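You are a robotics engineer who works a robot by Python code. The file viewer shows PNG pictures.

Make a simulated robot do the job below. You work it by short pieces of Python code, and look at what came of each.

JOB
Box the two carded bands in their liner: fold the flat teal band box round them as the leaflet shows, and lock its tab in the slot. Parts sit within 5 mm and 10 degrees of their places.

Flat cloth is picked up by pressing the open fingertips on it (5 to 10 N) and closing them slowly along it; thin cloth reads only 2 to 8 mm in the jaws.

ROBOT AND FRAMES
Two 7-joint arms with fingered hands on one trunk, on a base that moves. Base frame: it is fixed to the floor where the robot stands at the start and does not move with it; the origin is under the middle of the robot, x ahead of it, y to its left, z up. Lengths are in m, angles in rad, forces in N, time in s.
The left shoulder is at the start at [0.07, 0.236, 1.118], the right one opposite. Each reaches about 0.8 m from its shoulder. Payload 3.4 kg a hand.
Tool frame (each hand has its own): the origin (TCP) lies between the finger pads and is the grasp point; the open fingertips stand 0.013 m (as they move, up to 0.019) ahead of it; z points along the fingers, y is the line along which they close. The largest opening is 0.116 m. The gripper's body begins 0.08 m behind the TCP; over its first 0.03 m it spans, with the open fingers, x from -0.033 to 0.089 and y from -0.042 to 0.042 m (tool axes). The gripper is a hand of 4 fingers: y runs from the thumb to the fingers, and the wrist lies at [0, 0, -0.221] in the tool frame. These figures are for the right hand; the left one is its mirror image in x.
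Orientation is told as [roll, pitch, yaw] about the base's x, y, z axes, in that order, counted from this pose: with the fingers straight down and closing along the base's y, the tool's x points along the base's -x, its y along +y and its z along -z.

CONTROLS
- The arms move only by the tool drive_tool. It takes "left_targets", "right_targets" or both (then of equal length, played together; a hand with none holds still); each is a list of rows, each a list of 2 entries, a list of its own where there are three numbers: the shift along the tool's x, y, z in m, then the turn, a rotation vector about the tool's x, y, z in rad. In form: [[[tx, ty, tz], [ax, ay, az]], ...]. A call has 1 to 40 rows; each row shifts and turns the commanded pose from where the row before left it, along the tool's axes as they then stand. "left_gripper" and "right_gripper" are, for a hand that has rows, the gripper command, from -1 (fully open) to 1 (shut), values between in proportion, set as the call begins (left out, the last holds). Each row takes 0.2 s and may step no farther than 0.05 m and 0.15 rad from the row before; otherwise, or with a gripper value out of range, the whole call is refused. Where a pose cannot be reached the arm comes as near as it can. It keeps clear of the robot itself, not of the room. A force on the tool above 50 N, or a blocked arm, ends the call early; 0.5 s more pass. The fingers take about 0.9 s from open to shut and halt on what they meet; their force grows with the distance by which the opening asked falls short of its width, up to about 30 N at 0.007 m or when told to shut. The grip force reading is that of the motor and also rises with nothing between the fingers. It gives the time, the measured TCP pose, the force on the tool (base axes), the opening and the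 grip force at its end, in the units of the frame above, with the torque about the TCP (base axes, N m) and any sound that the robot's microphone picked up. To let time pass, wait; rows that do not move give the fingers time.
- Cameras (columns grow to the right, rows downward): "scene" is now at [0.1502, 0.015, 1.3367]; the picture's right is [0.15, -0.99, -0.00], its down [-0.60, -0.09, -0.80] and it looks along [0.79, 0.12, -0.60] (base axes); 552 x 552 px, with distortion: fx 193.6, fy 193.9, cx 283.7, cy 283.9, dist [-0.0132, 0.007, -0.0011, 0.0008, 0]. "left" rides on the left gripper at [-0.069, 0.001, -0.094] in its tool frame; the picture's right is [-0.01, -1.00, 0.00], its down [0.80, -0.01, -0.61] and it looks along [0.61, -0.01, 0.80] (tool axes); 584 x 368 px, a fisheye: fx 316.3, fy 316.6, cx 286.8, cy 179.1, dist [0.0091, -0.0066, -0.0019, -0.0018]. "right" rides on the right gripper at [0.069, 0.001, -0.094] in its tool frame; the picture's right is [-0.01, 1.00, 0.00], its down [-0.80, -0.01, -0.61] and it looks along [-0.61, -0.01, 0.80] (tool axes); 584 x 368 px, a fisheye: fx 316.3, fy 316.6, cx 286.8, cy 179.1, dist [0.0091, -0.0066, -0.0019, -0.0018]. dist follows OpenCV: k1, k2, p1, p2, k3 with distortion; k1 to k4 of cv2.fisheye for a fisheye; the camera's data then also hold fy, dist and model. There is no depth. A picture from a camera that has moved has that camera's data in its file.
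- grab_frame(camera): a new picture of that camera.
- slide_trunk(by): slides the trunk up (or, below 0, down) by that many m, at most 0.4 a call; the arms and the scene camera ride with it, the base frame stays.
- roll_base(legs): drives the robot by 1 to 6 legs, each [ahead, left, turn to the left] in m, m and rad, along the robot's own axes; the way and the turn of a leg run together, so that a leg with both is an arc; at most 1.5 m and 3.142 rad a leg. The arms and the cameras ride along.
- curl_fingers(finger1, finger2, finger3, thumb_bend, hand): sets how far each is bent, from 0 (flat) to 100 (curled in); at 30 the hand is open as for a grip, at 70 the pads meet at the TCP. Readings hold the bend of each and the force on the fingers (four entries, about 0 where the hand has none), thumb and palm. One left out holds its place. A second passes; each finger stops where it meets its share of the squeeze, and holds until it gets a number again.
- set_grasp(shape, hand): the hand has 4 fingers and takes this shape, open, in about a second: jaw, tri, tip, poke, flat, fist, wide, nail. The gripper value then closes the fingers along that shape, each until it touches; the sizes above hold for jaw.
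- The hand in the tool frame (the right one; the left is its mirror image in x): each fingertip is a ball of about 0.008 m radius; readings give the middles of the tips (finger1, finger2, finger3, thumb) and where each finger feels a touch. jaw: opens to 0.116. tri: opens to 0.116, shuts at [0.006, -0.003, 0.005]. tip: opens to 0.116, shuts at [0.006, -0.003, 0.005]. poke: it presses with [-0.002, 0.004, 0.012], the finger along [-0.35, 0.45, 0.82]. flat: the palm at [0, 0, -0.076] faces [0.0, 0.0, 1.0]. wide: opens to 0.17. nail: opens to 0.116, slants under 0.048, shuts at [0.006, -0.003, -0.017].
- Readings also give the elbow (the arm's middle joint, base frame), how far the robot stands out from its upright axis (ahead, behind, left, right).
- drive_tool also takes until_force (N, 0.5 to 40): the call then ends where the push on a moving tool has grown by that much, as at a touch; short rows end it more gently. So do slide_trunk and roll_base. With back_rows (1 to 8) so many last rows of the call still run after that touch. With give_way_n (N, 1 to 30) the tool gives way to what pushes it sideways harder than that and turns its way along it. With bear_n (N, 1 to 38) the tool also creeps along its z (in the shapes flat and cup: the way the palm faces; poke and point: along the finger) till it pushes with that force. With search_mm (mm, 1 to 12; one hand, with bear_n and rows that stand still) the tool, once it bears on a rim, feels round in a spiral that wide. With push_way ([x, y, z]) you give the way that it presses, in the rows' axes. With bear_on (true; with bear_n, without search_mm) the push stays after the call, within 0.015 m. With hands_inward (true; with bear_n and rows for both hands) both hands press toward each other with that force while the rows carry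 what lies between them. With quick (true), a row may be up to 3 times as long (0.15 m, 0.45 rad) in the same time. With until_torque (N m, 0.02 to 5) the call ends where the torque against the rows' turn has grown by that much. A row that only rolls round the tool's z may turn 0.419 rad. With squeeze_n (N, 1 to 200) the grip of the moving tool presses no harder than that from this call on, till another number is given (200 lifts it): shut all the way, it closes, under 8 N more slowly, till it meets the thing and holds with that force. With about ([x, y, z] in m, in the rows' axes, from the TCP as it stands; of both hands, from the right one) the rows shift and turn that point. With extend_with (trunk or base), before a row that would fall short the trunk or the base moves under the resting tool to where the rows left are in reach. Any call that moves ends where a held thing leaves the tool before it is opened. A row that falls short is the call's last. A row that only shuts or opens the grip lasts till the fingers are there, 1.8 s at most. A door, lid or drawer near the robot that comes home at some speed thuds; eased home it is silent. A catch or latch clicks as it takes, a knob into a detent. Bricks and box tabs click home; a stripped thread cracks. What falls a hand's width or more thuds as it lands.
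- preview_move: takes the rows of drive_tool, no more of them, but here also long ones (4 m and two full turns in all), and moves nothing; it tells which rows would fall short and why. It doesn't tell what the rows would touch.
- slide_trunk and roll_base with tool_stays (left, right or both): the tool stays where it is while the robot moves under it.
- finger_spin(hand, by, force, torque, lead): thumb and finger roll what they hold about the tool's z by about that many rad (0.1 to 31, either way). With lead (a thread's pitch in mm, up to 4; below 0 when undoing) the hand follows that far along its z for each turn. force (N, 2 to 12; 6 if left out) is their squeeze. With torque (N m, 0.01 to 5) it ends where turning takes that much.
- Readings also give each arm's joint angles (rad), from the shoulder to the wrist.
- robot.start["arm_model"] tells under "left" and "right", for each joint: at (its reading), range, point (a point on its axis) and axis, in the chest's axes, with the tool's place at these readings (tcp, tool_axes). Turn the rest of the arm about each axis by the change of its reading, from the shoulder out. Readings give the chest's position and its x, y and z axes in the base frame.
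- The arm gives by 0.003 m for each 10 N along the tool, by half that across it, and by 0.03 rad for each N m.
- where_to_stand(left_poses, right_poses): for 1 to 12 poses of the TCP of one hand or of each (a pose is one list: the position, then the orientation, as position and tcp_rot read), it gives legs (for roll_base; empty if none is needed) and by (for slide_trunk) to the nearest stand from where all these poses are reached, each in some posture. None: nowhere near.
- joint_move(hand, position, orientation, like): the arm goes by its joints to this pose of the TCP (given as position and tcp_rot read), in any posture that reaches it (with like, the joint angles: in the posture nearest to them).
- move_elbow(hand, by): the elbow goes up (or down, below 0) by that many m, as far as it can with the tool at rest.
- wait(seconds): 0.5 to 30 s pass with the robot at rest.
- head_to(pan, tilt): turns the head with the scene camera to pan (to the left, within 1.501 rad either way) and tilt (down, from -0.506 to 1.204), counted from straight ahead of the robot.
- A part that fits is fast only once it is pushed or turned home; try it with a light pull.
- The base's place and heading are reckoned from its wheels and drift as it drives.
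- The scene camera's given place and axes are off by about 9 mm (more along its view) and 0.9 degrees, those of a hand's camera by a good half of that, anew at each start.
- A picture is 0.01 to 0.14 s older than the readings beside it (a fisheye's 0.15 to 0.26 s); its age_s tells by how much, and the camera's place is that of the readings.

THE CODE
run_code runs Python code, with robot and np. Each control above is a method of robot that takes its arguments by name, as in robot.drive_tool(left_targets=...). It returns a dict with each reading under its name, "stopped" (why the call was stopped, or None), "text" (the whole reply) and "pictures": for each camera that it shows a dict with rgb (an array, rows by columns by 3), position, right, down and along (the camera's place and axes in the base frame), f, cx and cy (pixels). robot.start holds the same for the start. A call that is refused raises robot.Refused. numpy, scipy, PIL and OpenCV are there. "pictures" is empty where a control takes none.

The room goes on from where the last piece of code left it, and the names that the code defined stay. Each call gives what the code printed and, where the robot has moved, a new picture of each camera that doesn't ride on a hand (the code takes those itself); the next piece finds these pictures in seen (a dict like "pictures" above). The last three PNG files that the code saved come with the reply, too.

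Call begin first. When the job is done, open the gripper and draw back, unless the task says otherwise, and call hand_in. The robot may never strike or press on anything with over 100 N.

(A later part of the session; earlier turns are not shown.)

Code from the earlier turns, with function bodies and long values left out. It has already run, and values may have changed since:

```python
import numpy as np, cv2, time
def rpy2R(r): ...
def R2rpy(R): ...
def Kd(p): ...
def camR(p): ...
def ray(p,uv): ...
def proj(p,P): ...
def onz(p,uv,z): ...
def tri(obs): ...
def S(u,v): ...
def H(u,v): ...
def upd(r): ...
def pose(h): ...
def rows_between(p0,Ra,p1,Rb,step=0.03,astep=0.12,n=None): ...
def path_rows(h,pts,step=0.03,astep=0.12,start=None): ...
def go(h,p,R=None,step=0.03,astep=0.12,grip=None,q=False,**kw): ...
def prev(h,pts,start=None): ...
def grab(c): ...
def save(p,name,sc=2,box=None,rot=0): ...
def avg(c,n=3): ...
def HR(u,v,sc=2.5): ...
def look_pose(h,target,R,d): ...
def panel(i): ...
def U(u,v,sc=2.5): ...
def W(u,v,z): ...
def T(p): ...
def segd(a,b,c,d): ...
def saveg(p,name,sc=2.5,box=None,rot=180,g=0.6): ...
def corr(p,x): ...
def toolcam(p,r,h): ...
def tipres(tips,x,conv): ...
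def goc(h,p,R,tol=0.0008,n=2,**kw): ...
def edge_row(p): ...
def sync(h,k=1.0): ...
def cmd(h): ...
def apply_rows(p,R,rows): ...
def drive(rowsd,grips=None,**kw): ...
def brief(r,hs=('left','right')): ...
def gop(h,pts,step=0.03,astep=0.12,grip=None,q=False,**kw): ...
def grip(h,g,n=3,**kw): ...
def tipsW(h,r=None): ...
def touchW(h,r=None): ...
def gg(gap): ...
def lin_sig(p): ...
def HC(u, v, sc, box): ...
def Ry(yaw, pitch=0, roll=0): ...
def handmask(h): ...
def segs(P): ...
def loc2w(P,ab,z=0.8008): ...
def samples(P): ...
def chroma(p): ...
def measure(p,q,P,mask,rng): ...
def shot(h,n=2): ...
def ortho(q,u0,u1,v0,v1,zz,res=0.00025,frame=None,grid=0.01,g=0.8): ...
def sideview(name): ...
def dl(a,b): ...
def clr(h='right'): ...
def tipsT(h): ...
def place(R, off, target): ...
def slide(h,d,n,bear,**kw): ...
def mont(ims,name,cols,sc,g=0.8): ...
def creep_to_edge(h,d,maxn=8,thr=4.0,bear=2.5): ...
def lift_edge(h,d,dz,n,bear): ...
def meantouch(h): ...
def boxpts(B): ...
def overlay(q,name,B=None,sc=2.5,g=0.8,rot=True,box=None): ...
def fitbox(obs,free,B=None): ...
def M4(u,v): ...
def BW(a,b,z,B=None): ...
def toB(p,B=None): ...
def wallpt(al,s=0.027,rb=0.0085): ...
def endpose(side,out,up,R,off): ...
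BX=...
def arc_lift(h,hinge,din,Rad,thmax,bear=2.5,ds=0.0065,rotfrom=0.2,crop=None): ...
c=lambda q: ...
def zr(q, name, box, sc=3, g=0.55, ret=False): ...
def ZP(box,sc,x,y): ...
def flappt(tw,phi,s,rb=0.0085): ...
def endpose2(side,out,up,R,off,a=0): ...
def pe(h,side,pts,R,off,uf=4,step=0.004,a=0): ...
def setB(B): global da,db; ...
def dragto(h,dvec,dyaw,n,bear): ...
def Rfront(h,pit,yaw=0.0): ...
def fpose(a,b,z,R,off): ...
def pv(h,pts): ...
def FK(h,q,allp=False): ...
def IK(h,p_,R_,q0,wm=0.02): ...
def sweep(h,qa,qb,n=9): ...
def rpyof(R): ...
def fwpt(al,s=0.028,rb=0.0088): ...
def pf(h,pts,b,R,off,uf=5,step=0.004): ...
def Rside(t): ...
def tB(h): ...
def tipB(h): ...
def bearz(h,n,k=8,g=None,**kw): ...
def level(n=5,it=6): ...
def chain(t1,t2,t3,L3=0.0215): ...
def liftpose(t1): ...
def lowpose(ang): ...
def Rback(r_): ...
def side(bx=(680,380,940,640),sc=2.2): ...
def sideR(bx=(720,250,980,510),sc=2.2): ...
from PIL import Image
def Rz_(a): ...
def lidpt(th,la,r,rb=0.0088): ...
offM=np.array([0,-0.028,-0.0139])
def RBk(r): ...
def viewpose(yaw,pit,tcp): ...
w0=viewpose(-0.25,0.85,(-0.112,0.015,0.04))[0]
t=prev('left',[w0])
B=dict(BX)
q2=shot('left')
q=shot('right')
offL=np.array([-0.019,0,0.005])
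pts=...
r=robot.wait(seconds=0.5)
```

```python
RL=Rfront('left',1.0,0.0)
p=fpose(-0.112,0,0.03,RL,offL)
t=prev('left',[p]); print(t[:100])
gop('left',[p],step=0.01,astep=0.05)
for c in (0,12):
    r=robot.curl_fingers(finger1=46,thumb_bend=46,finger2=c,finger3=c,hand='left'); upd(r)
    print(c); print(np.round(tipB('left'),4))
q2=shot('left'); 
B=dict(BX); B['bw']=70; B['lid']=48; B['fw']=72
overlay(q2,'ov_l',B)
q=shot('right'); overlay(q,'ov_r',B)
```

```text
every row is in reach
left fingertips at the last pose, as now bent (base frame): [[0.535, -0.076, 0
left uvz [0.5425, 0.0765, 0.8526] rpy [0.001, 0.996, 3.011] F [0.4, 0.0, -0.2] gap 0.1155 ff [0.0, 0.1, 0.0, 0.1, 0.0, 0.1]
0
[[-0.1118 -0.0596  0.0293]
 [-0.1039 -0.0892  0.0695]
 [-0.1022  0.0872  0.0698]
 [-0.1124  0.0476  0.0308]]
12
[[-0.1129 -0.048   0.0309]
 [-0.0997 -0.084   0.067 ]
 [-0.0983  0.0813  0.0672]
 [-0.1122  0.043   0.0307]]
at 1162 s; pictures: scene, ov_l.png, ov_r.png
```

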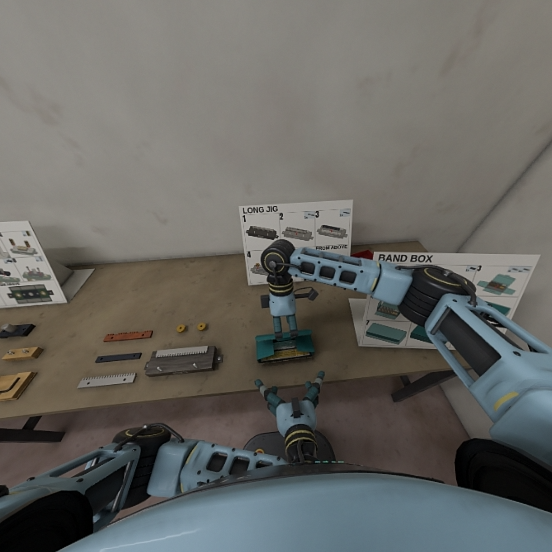

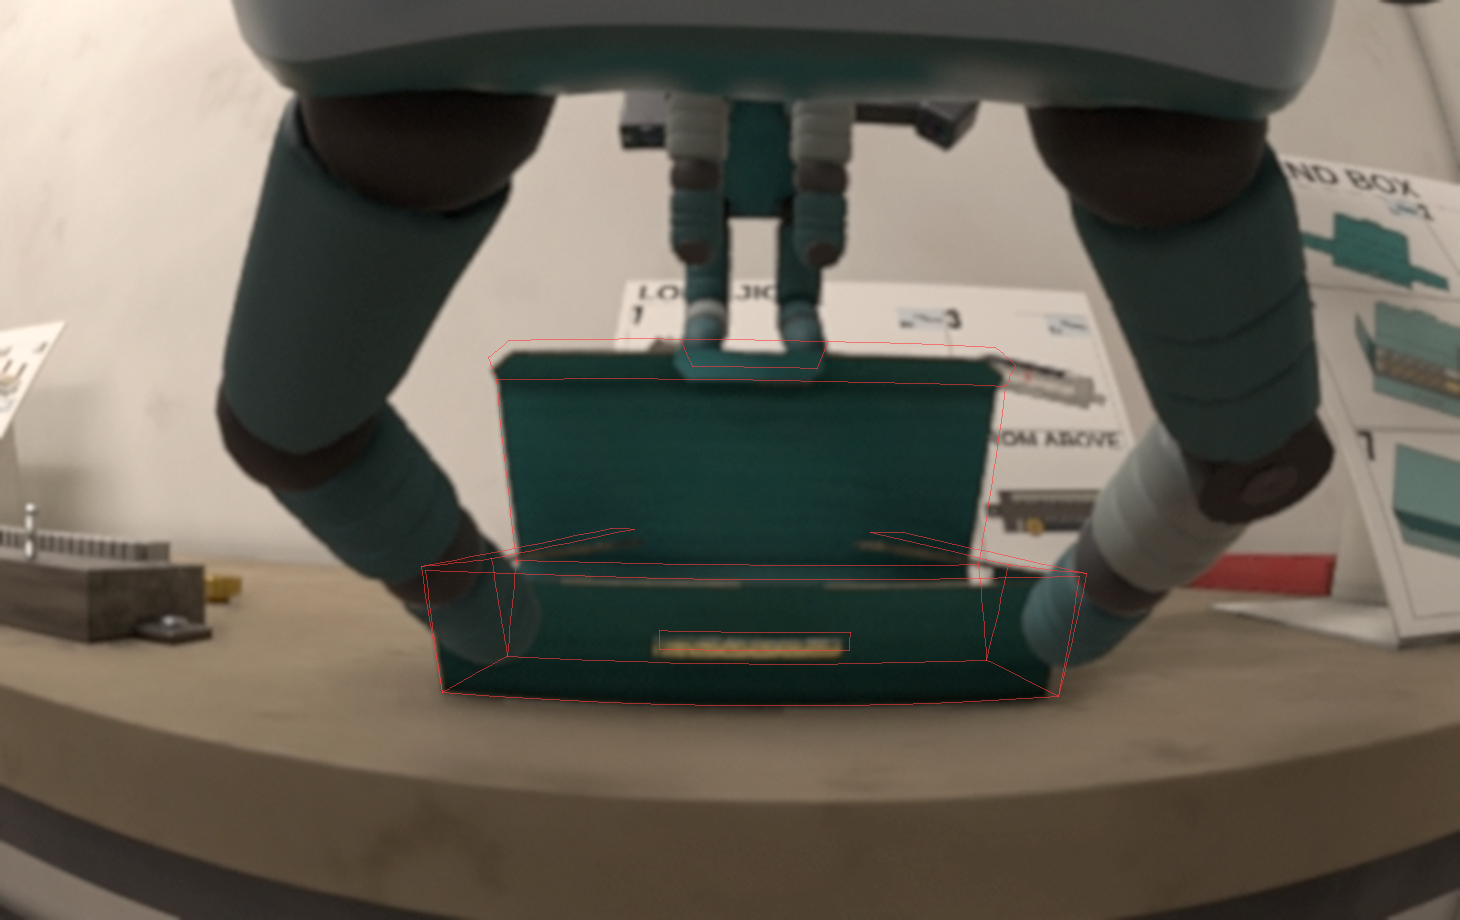

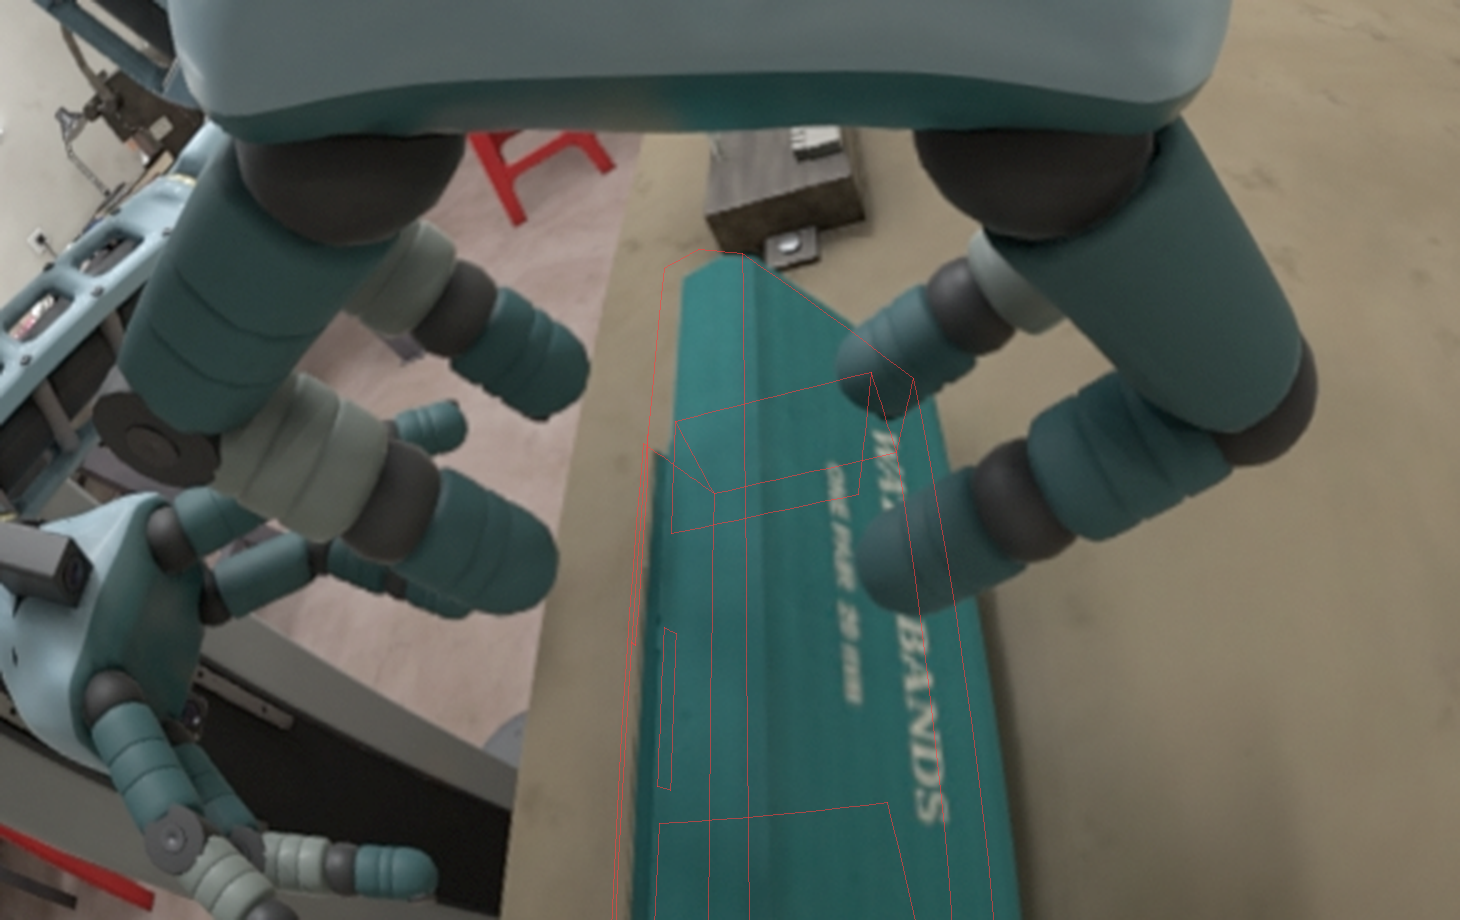

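```python
for i in range(2):
    r=robot.curl_fingers(finger1=47,thumb_bend=47,finger2=0,finger3=0,hand='left'); upd(r)
    print(np.round(tipB('left'),4))
q2=shot('left',4); q=shot('right',4)
def big(q,name,box,sc,g=0.6):
    # box in the coordinates of the 2.5x rotated overlay picture
    im=np.asarray(q['rgb']).astype(np.float32)[::-1,::-1]
    x0,y0,x1,y1=[int(round(v/2.5)) for v in box]
    c=im[y0:y1,x0:x1]
    c=255*np.clip(c/255,0,1)**g
    I=Image.fromarray(c.astype(np.uint8)).resize(((x1-x0)*sc,(y1-y0)*sc),Image.BICUBIC)
    if name: I.save(name+'.png')
    return I
def BP(box,sc,x,y):
    # pixel of big() -> raw pixel
    x0,y0=[int(round(v/2.5)) for v in box[:2]]
    xr=x0+(x+0.5)/sc-0.5; yr=y0+(y+0.5)/sc-0.5
    return (583-xr,367-yr)
bxL=(400,320,1110,740); big(q2,'bigL',bxL,5)
bxR=(580,230,1060,920); big(q,'bigR',bxR,4,0.8)
print({k:np.round(toB(v),4) for k,v in boxpts(dict(BX,fw=90,bw=90,lid=90,lip=90,tab=90,lw=90,ld=90)).items() if k[0]=='l'})
```

```text
[[-0.1134 -0.0416  0.0304]
 [-0.1057 -0.0915  0.0711]
 [-0.105   0.0915  0.0713]
 [-0.1124  0.0416  0.0309]]
[[-0.1142 -0.0418  0.0319]
 [-0.1057 -0.0915  0.0711]
 [-0.1047  0.0901  0.0705]
 [-0.1124  0.0416  0.0309]]
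{'lf0': array([-0.032 ,  0.0828,  0.    ]), 'lf1': array([-0.032 ,  0.0828,  0.034 ]), 'lf2': array([-0.0255,  0.0308,  0.034 ]), 'lb0': array([0.032 , 0.0828, 0.    ]), 'lb1': array([0.032 , 0.0828, 0.034 ]), 'lb2': array([0.0255, 0.0308, 0.034 ]), 'lF': array([-0.032 ,  0.0828,  0.035 ]), 'ls0': array([-0.032 ,  0.0235,  0.016 ]), 'ls1': array([-0.032 ,  0.0235,  0.021 ]), 'lB1': array([0.032 , 0.0828, 0.035 ]), 'lB2': array([-0.035 ,  0.0828,  0.035 ]), 'lB3': array([-0.035 ,  0.0828,  0.024 ]), 'lB4': array([-0.035,  0.074,  0.016]), 'lT0': array([-0.035,  0.022,  0.016]), 'lT1': array([-0.025,  0.018,  0.016])}
at 1164 s; pictures: scene, bigL.png, bigR.png
```

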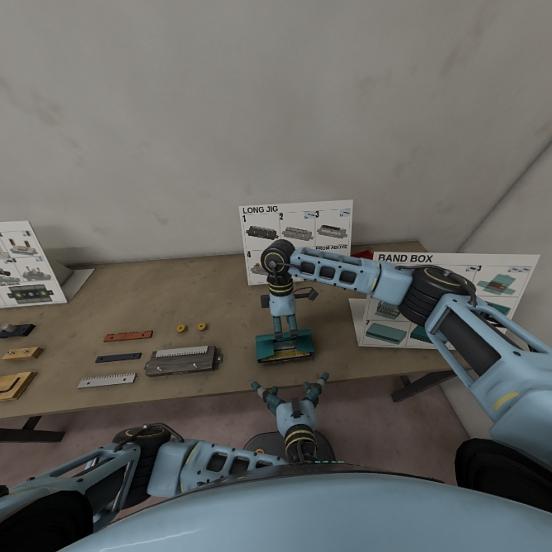

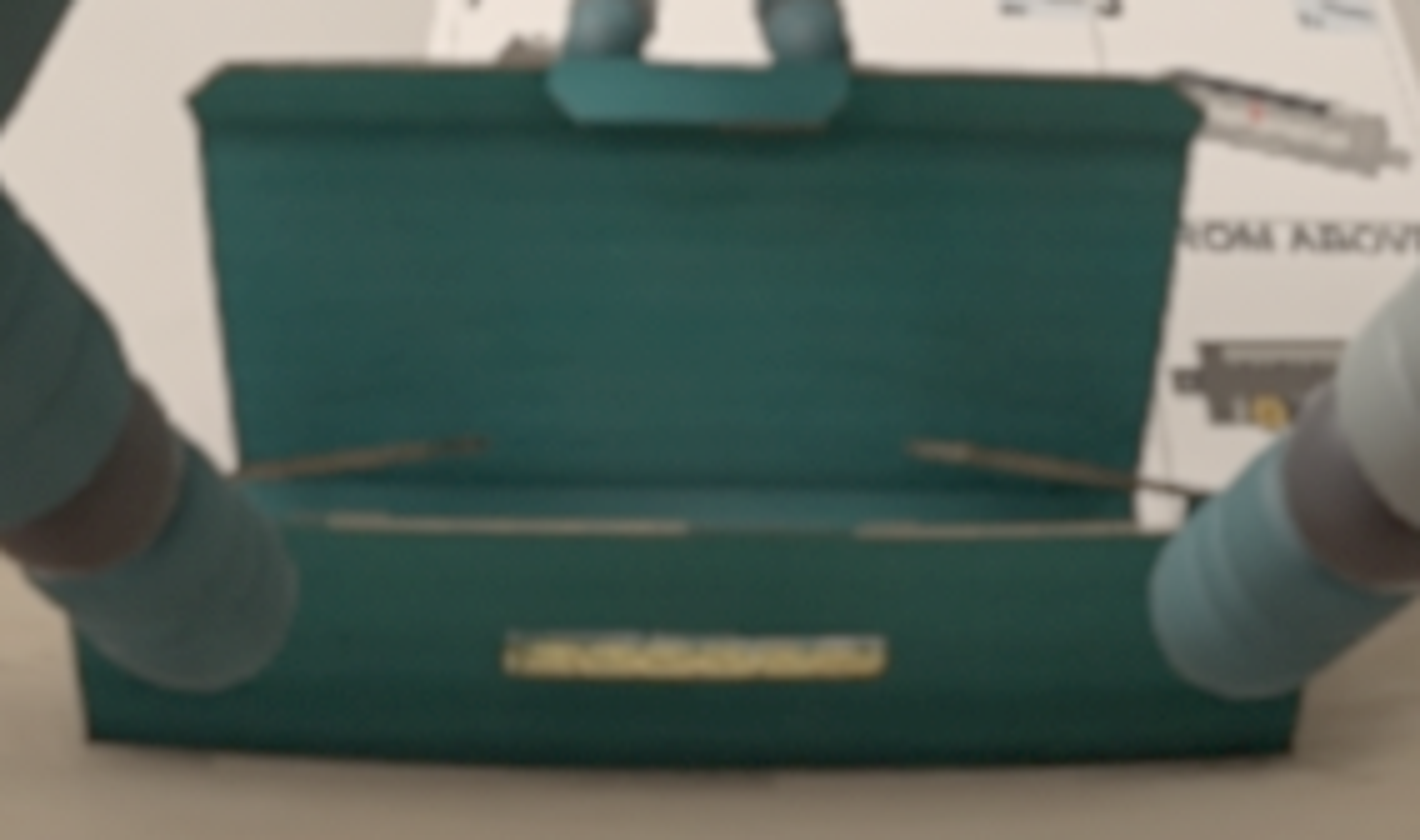

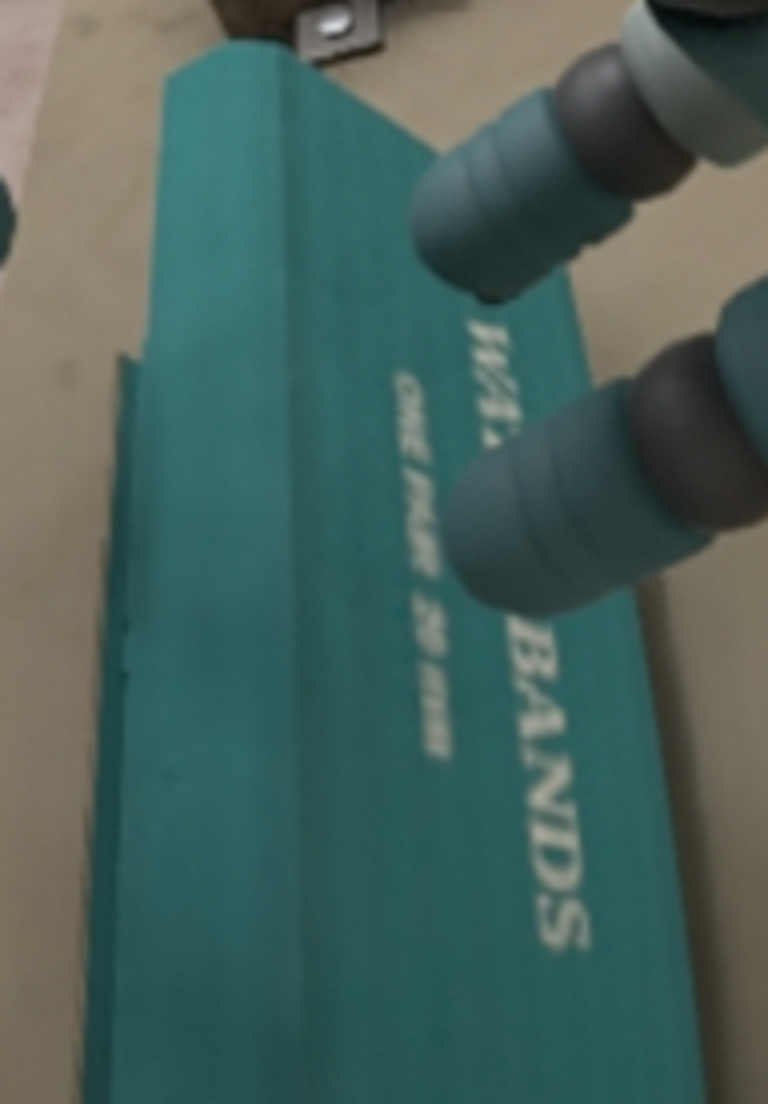

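```python
oL={'lf0':(88,740),'rf0':(1292,750),'ls0':(505,677),'rs0':(886,677),'ls1':(505,633),'rs1':(886,636),'lB4':(225,65),'rB4':(1172,80),'lB3':(188,98),'rB3':(1203,118),'lB2':(198,125),'rB2':(1190,145),'rB1':(1136,495),'lT1':(577,122),'rT1':(825,127)}
oR={'lB4':(166,77),'lB3':(230,40),'lB2':(278,42),'lF':(120,353)}
obsL=[(q2,k,BP(bxL,5,*v)) for k,v in oL.items()]
obsR=[(q,k,BP(bxR,4,*v)) for k,v in oR.items()]
B0=dict(BX,bw=70,lid=46,fw=72)
print('L only'); B1=fitbox(obsL,['cu','cv','yaw','fw','bw','lid','lip','tab'],B0); print(B1)
print('both'); B2=fitbox(obsL+obsR,['cu','cv','yaw','fw','bw','lid','lip','tab'],B0); print(B2)
```

```text
L only
{'cu': 0.6542, 'cv': 0.0818, 'yaw': 0.0337, 'fw': 58.7414, 'bw': 65.2576, 'lid': 51.3176, 'lip': 43.2371, 'tab': 87.729} res [ 0.3  0.4 -0.7  0.5 -0.7  1.6  0.3  1.  -0.3 -1.  -0.4 -1.1  0.3 -0.8
  0.6 -0.4  0.9  0.3 -0.7  1.6 -0.5 -1.2  0.5  0.2 -0.6  0.1 -0.1 -0.1
  1.2  0.3]
{'cu': 0.654180171364242, 'cv': 0.08181844142183117, 'yaw': 0.03368215697047284, 'rw': 77.6488310648651, 'rd': 89.61992528803654, 'lw': 80.34233144418104, 'ld': 87.02899458666636, 'fw': 58.74139299749504, 'bw': 65.25757420942894, 'lid': 51.31764497031023, 'lip': 43.23710650498004, 'tab': 87.72902709510387}
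both
{'cu': 0.6569, 'cv': 0.0817, 'yaw': 0.0366, 'fw': 58.301, 'bw': 69.5637, 'lid': 51.5261, 'lip': 38.2173, 'tab': 83.3385} res [-1.3  1.1  0.5  1.3 -1.6  2.1  0.4  1.5 -1.3 -0.6 -0.4 -0.6  1.7 -1.3
 -1.3 -1.   2.5 -0.4 -2.6  0.7  1.  -2.1 -1.3 -0.8 -0.5  1.3  0.  -0.1
  0.2  0.2 -0.   1.9  2.5  1.3 -3.1  1.8  2.9  1.3]
{'cu': 0.656863369264527, 'cv': 0.08170994376659015, 'yaw': 0.0365594426958017, 'rw': 77.6488310648651, 'rd': 89.61992528803654, 'lw': 80.34233144418104, 'ld': 87.02899458666636, 'fw': 58.3009668418682, 'bw': 69.56368438476164, 'lid': 51.52605986272449, 'lip': 38.217324961506165, 'tab': 83.33848078226677}
at 1164 s; pictures: none, as the robot has not moved
```

```python
setB(dict(cu=0.6527,cv=0.081,yaw=0.035,fw=67,bw=68,lid=51,lip=36,tab=90))
print(BX)
pts=[fpose(0.06,0,0.12,Rback(0.42),offM),fpose(0.09,0,0.11,Rback(0.5),offM),fpose(0.085,0,0.068,Rback(0.5),offM)]
t=prev('right',pts); print(t[:60])
if 'every row' in t:
    gop('right',pts,step=0.012,astep=0.05)
    pf('right',[(0.078,0.058),(0.070,0.050),(0.062,0.044),(0.055,0.040),(0.049,0.037),(0.045,0.036)],0,Rback(0.5),offM,uf=4,step=0.002)
    print(tipB('right'))
    B=dict(BX,bw=85,lid=71)
    q2=shot('left'); overlay(q2,'ov_l',B)
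    q=shot('right'); overlay(q,'ov_r',B)
```

```text
{'cu': 0.6527, 'cv': 0.081, 'yaw': 0.035, 'rw': 77.6488310648651, 'rd': 89.61992528803654, 'lw': 80.34233144418104, 'ld': 87.02899458666636, 'fw': 67, 'bw': 68, 'lid': 51, 'lip': 36, 'tab': 90}
every row is in reach
right fingertips at the last pose, as 
right uvz [0.7051, 0.0819, 0.8714] rpy [0.504, -0.004, 1.446] F [-1.4, 0.0, 0.6] gap 0.0471 ff [0.1, 0.0, 0.0, 0.0, 0.1, 0.0]
(0.078, 0.058) F [-0.1, -0.2, 1.1] ff [0.1, 0.0, 0.0, 0.1, 0.0] [] None []
(0.07, 0.05) F [-0.5, -0.9, 0.2] ff [0.2, 0.0, 0.1, 0.0, 0.1] [] None []
(0.062, 0.044) F [1.1, 0.1, -0.1] ff [0.3, 0.0, 0.0, 0.2, 0.0] [] None []
(0.055, 0.04) F [0.0, 0.0, 0.2] ff [0.0, 0.6, 0.1, 0.0, 0.0] [None, [-0.0005, 0.0185, 0.0597], None, None] None []
(0.049, 0.037) F [0.6, -0.4, 0.0] ff [0.0, 0.5, 0.1, 0.0, 0.0] [None, [-0.0037, 0.0212, 0.0555], None, None] None []
(0.045, 0.036) F [0.9, -1.1, 0.8] ff [0.1, 0.6, 0.1, 0.0, 0.0] [None, [-0.0082, 0.0149, 0.0532], None, None] None []
[[-0.00314411 -0.0196943   0.06372669]
 [-0.00298901  0.01760545  0.06379126]
 [ 0.04618784  0.01789876  0.03657783]
 [ 0.0459652  -0.0196986   0.03575373]]
at 1176 s; pictures: scene, ov_l.png, ov_r.png
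```

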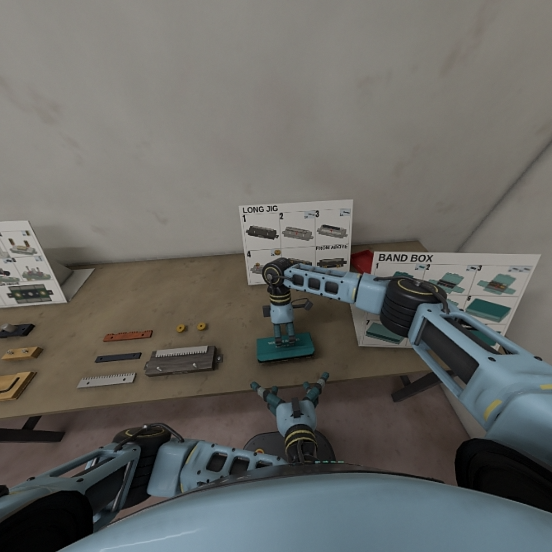

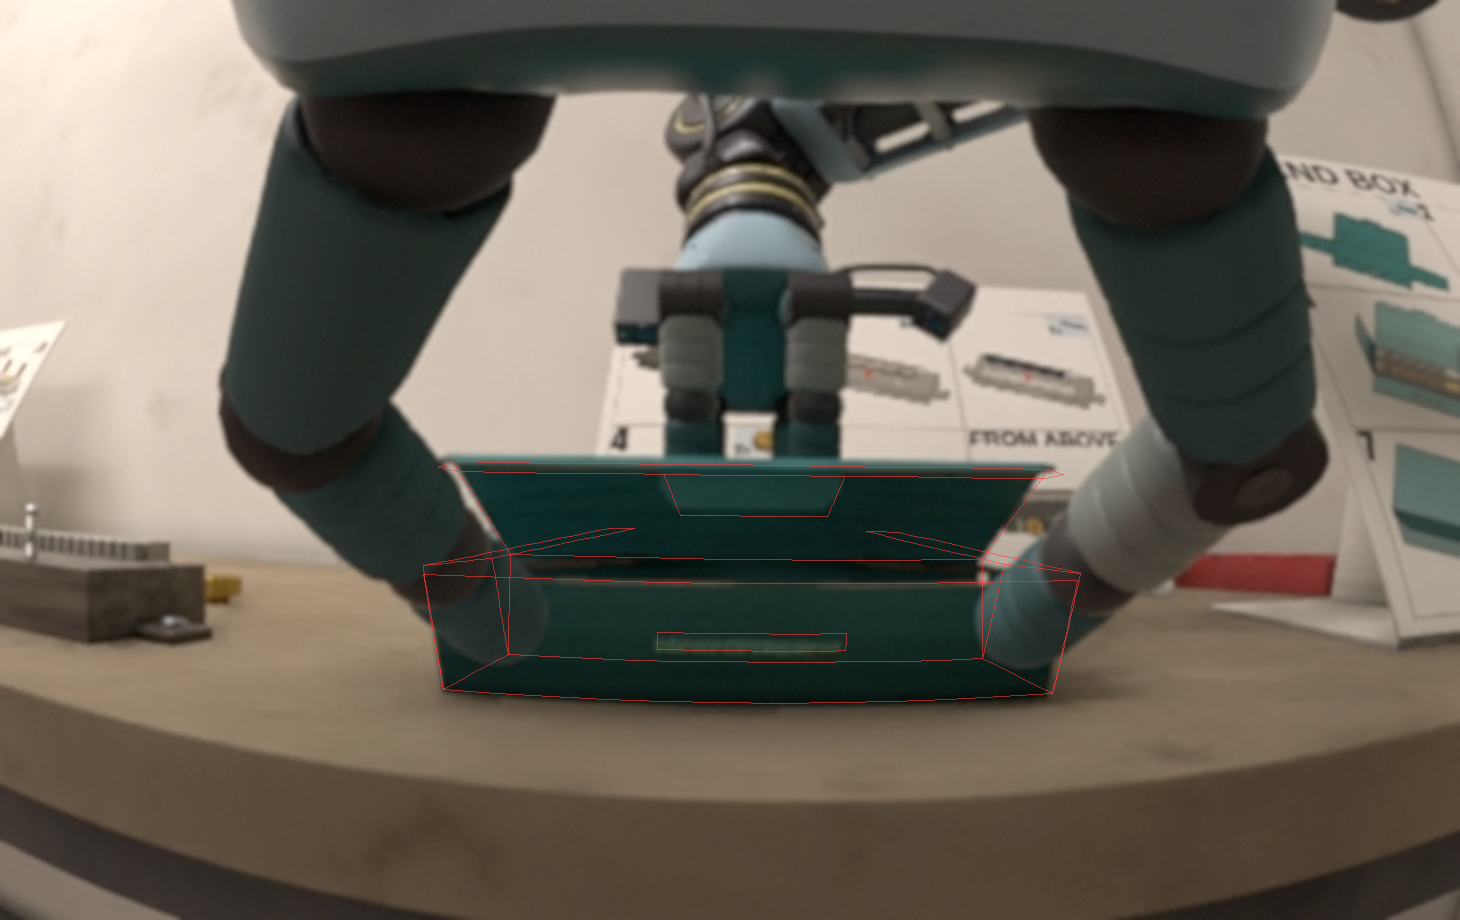

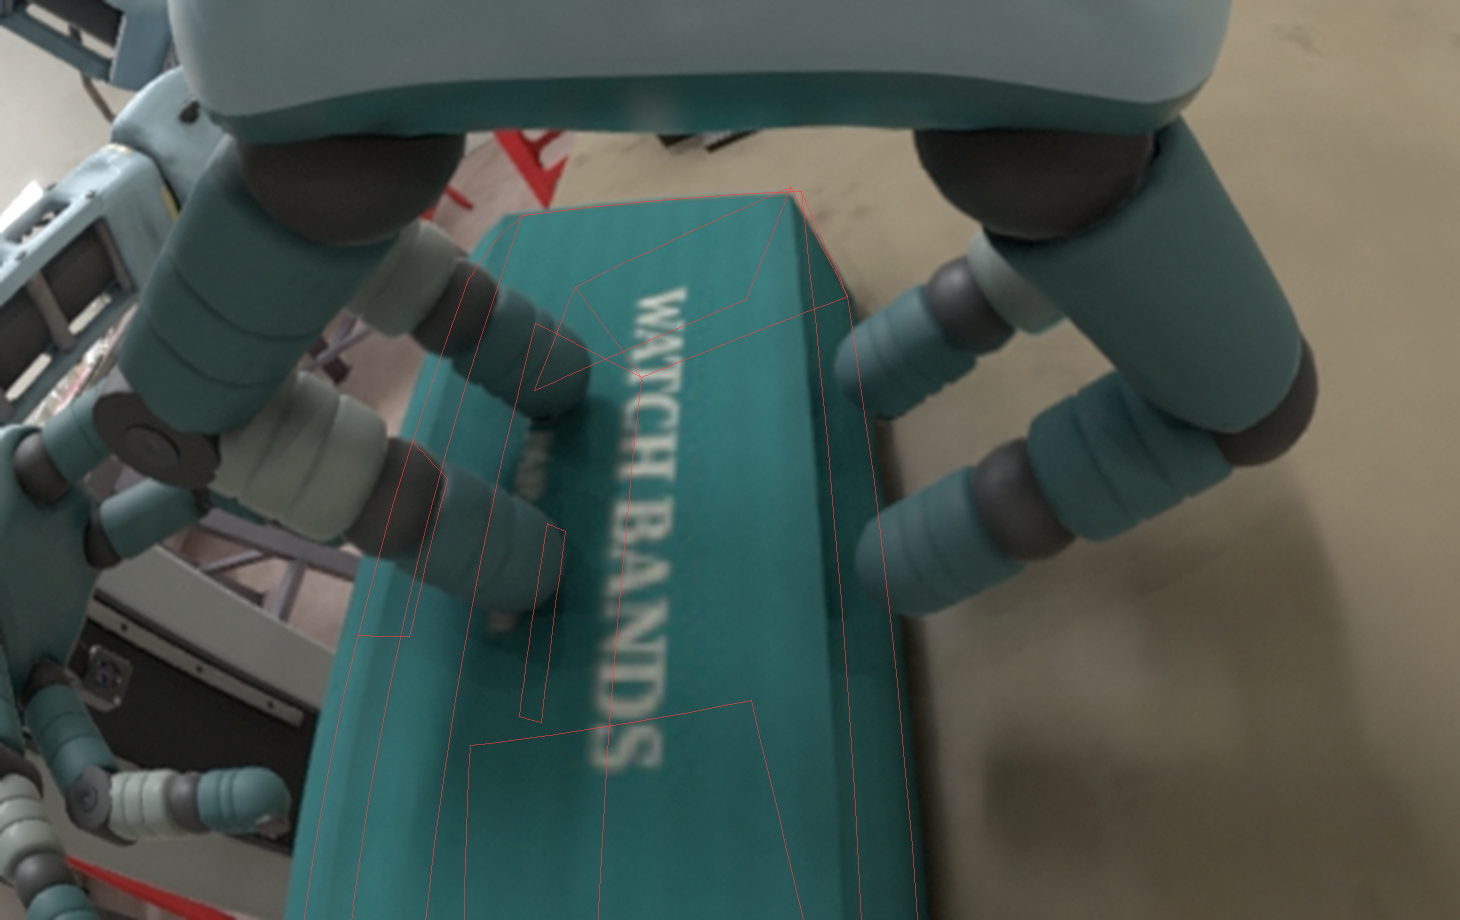

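```python
for a,z,ro in [(0.0435,0.0355,0.46),(0.042,0.035,0.42),(0.041,0.035,0.385)]:
    pf('right',[(a,z)],0,Rback(ro),offM,uf=4,step=0.002)
print(tipB('right'))
B=dict(BX,bw=89,lid=76)
q2=shot('left'); overlay(q2,'ov_l',B)
q=shot('right'); overlay(q,'ov_r',B)
```

```text
(0.0435, 0.0355) F [-0.6, -1.1, 0.6] ff [0.0, 0.4, 0.0, 0.0, 0.0] [None, [-0.0112, 0.0182, 0.0531], None, None] None []
(0.042, 0.035) F [0.5, -0.6, 0.4] ff [0.1, 0.7, 0.0, 0.0, 0.0] [None, [-0.0116, 0.0155, 0.0495], None, None] None []
(0.041, 0.035) F [0.2, -0.5, 0.2] ff [0.1, 0.8, 0.0, 0.1, 0.0] [None, [-0.0128, 0.0187, 0.0473], None, None] None []
[[-0.00984024 -0.01907253  0.05606427]
 [-0.00975516  0.01822721  0.05591482]
 [ 0.04206797  0.0184725   0.03415883]
 [ 0.0419981  -0.01912952  0.03354777]]
at 1179 s; pictures: scene, ov_l.png, ov_r.png
```

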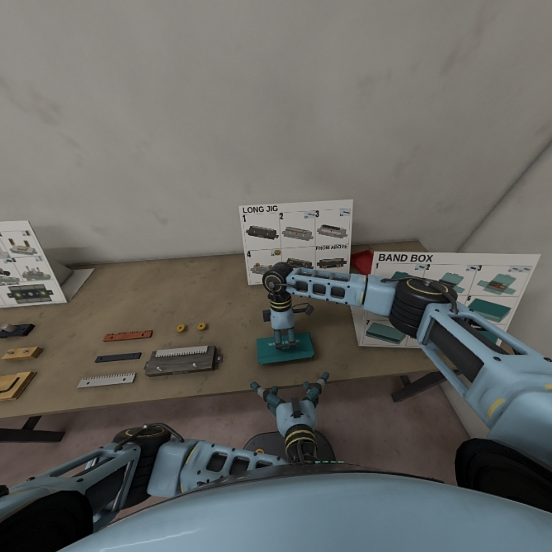

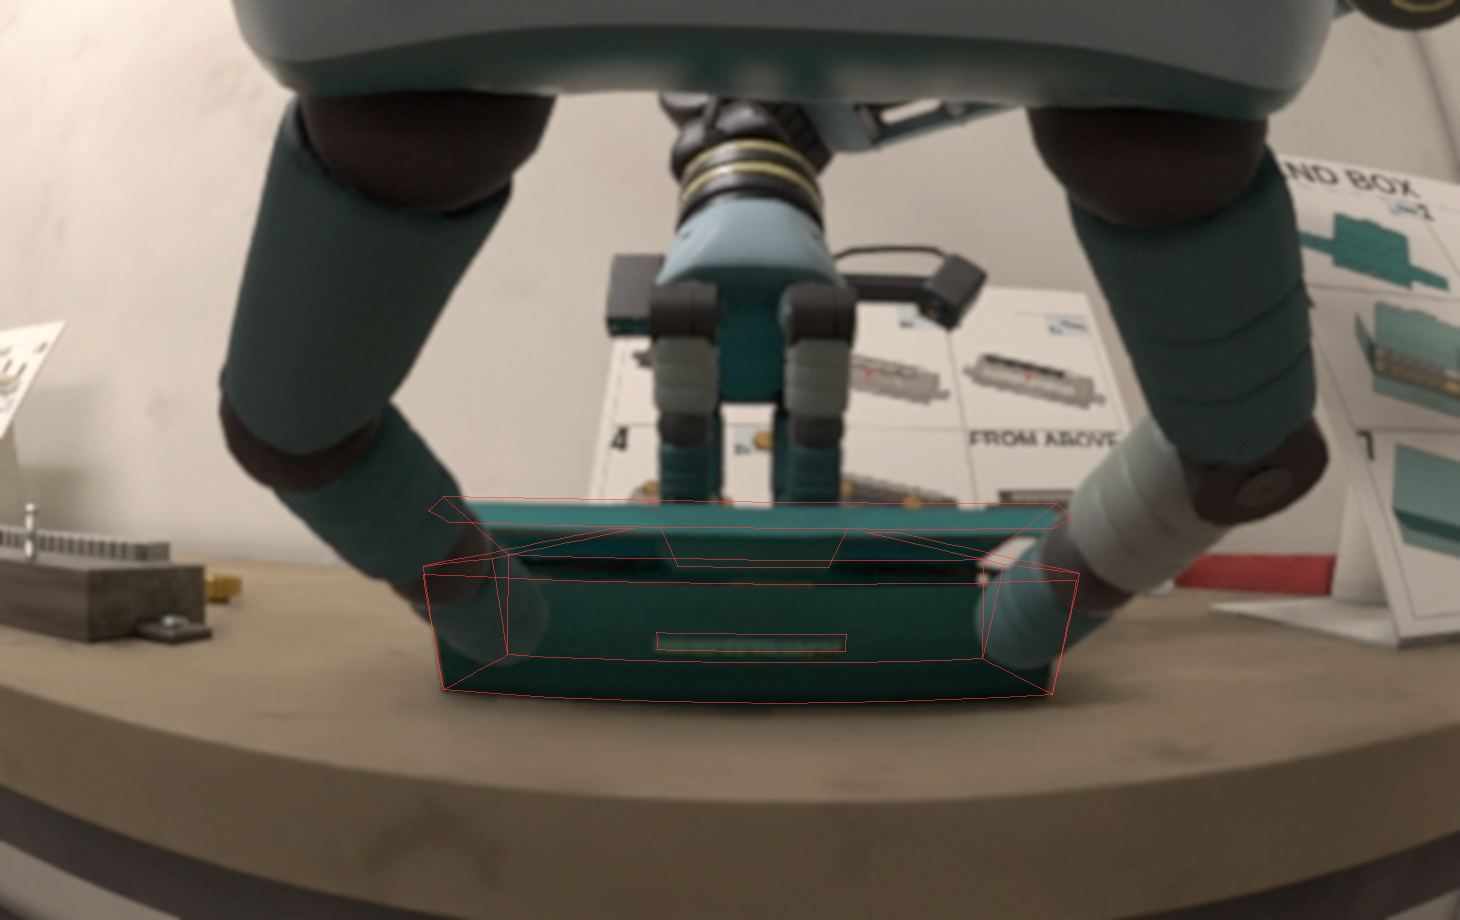

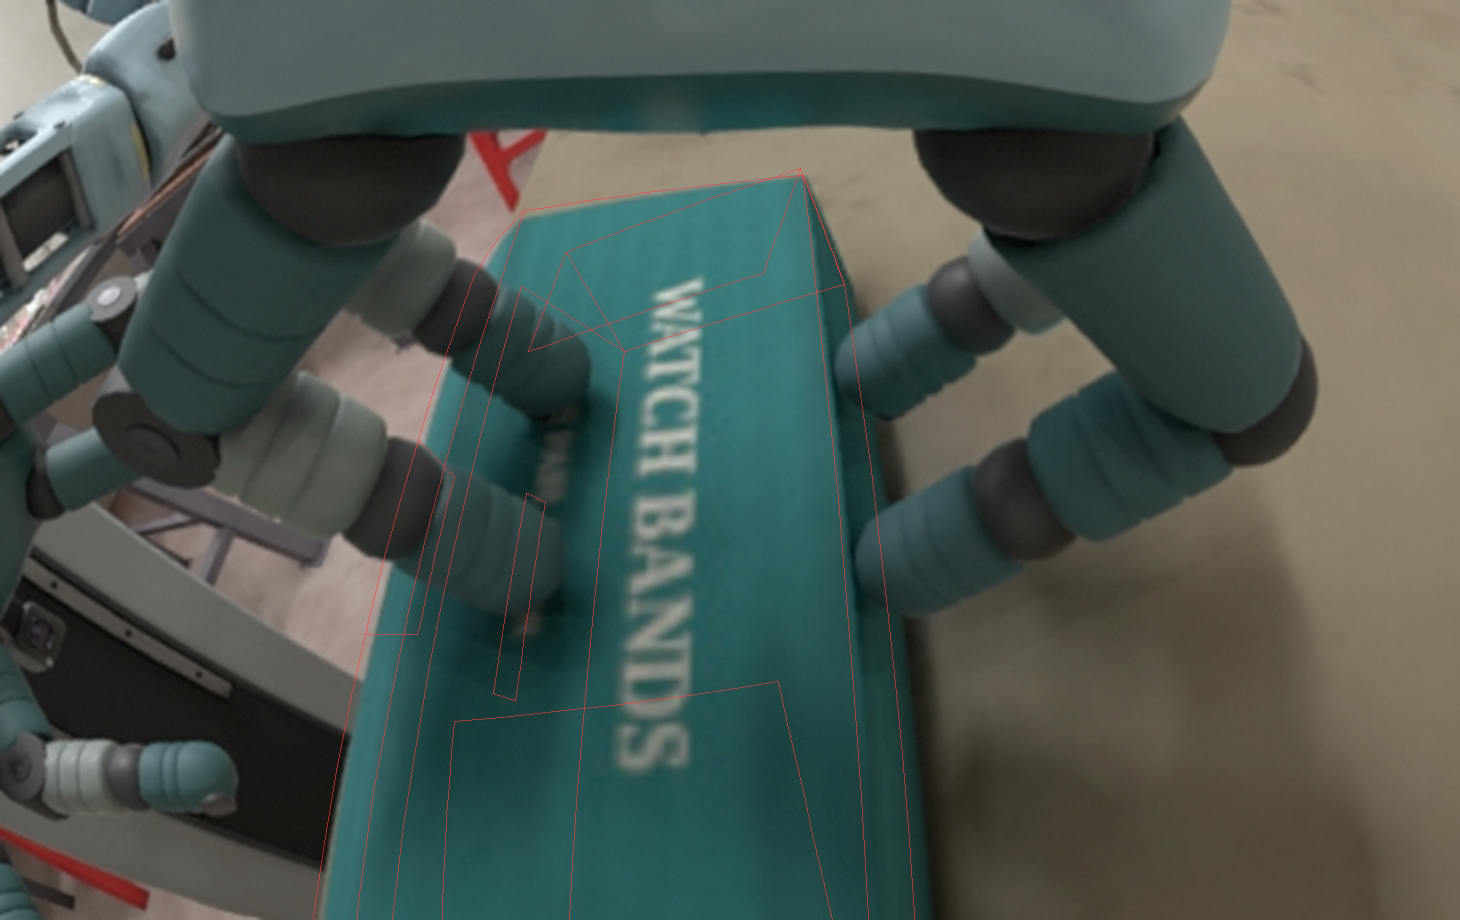

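```python
gop('left',[fpose(-0.075,0.001,0.020,RL,offL)],step=0.008,until_force=4)
pf('left',[(-0.060,0.020),(-0.052,0.020),(-0.048,0.020),(-0.045,0.020),(-0.043,0.020)],0.001,RL,offL,uf=4,step=0.002)
print(np.round(tipB('left'),4))
B=dict(BX,bw=89,lid=77,fw=80)
q2=shot('left',3); overlay(q2,'ov_l',B)
big(q2,'bigL',(450,400,1050,760),6,0.45)
q=shot('right'); overlay(q,'ov_r',B)
```

```text
left uvz [0.5842, 0.0797, 0.8409] rpy [-0.001, 0.999, 3.011] F [0.0, 0.8, 0.3] gap 0.0678 ff [0.1, 0.0, 0.1, 0.1, 0.0, 0.0]
(-0.06, 0.02) F [-0.8, -0.1, 1.0] ff [0.0, 0.0, 0.1, 0.0, 0.0] [] None []
(-0.052, 0.02) F [-0.4, 0.5, -0.4] ff [0.1, 0.0, 0.0, 0.0, 0.1] [] None []
(-0.048, 0.02) F [-0.3, 0.5, 0.0] ff [0.0, 0.1, 0.0, 0.0, 0.5] [None, None, None, [-0.0391, 0.0463, 0.0204]] None []
(-0.045, 0.02) F [-1.3, -0.4, -0.7] ff [0.0, 0.0, 0.1, 0.1, 0.7] [None, None, None, [-0.0351, 0.0473, 0.0212]] None []
(-0.043, 0.02) F [-0.9, 0.9, -0.6] ff [1.0, 0.1, 0.0, 0.0, 0.0] [[-0.0334, -0.044, 0.0212], None, None, None] None []
[[-0.0432 -0.0401  0.02  ]
 [-0.0358 -0.0904  0.062 ]
 [-0.0353  0.0926  0.0613]
 [-0.0439  0.0418  0.0211]]
at 1189 s; pictures: scene, ov_l.png, bigL.png, ov_r.png
```

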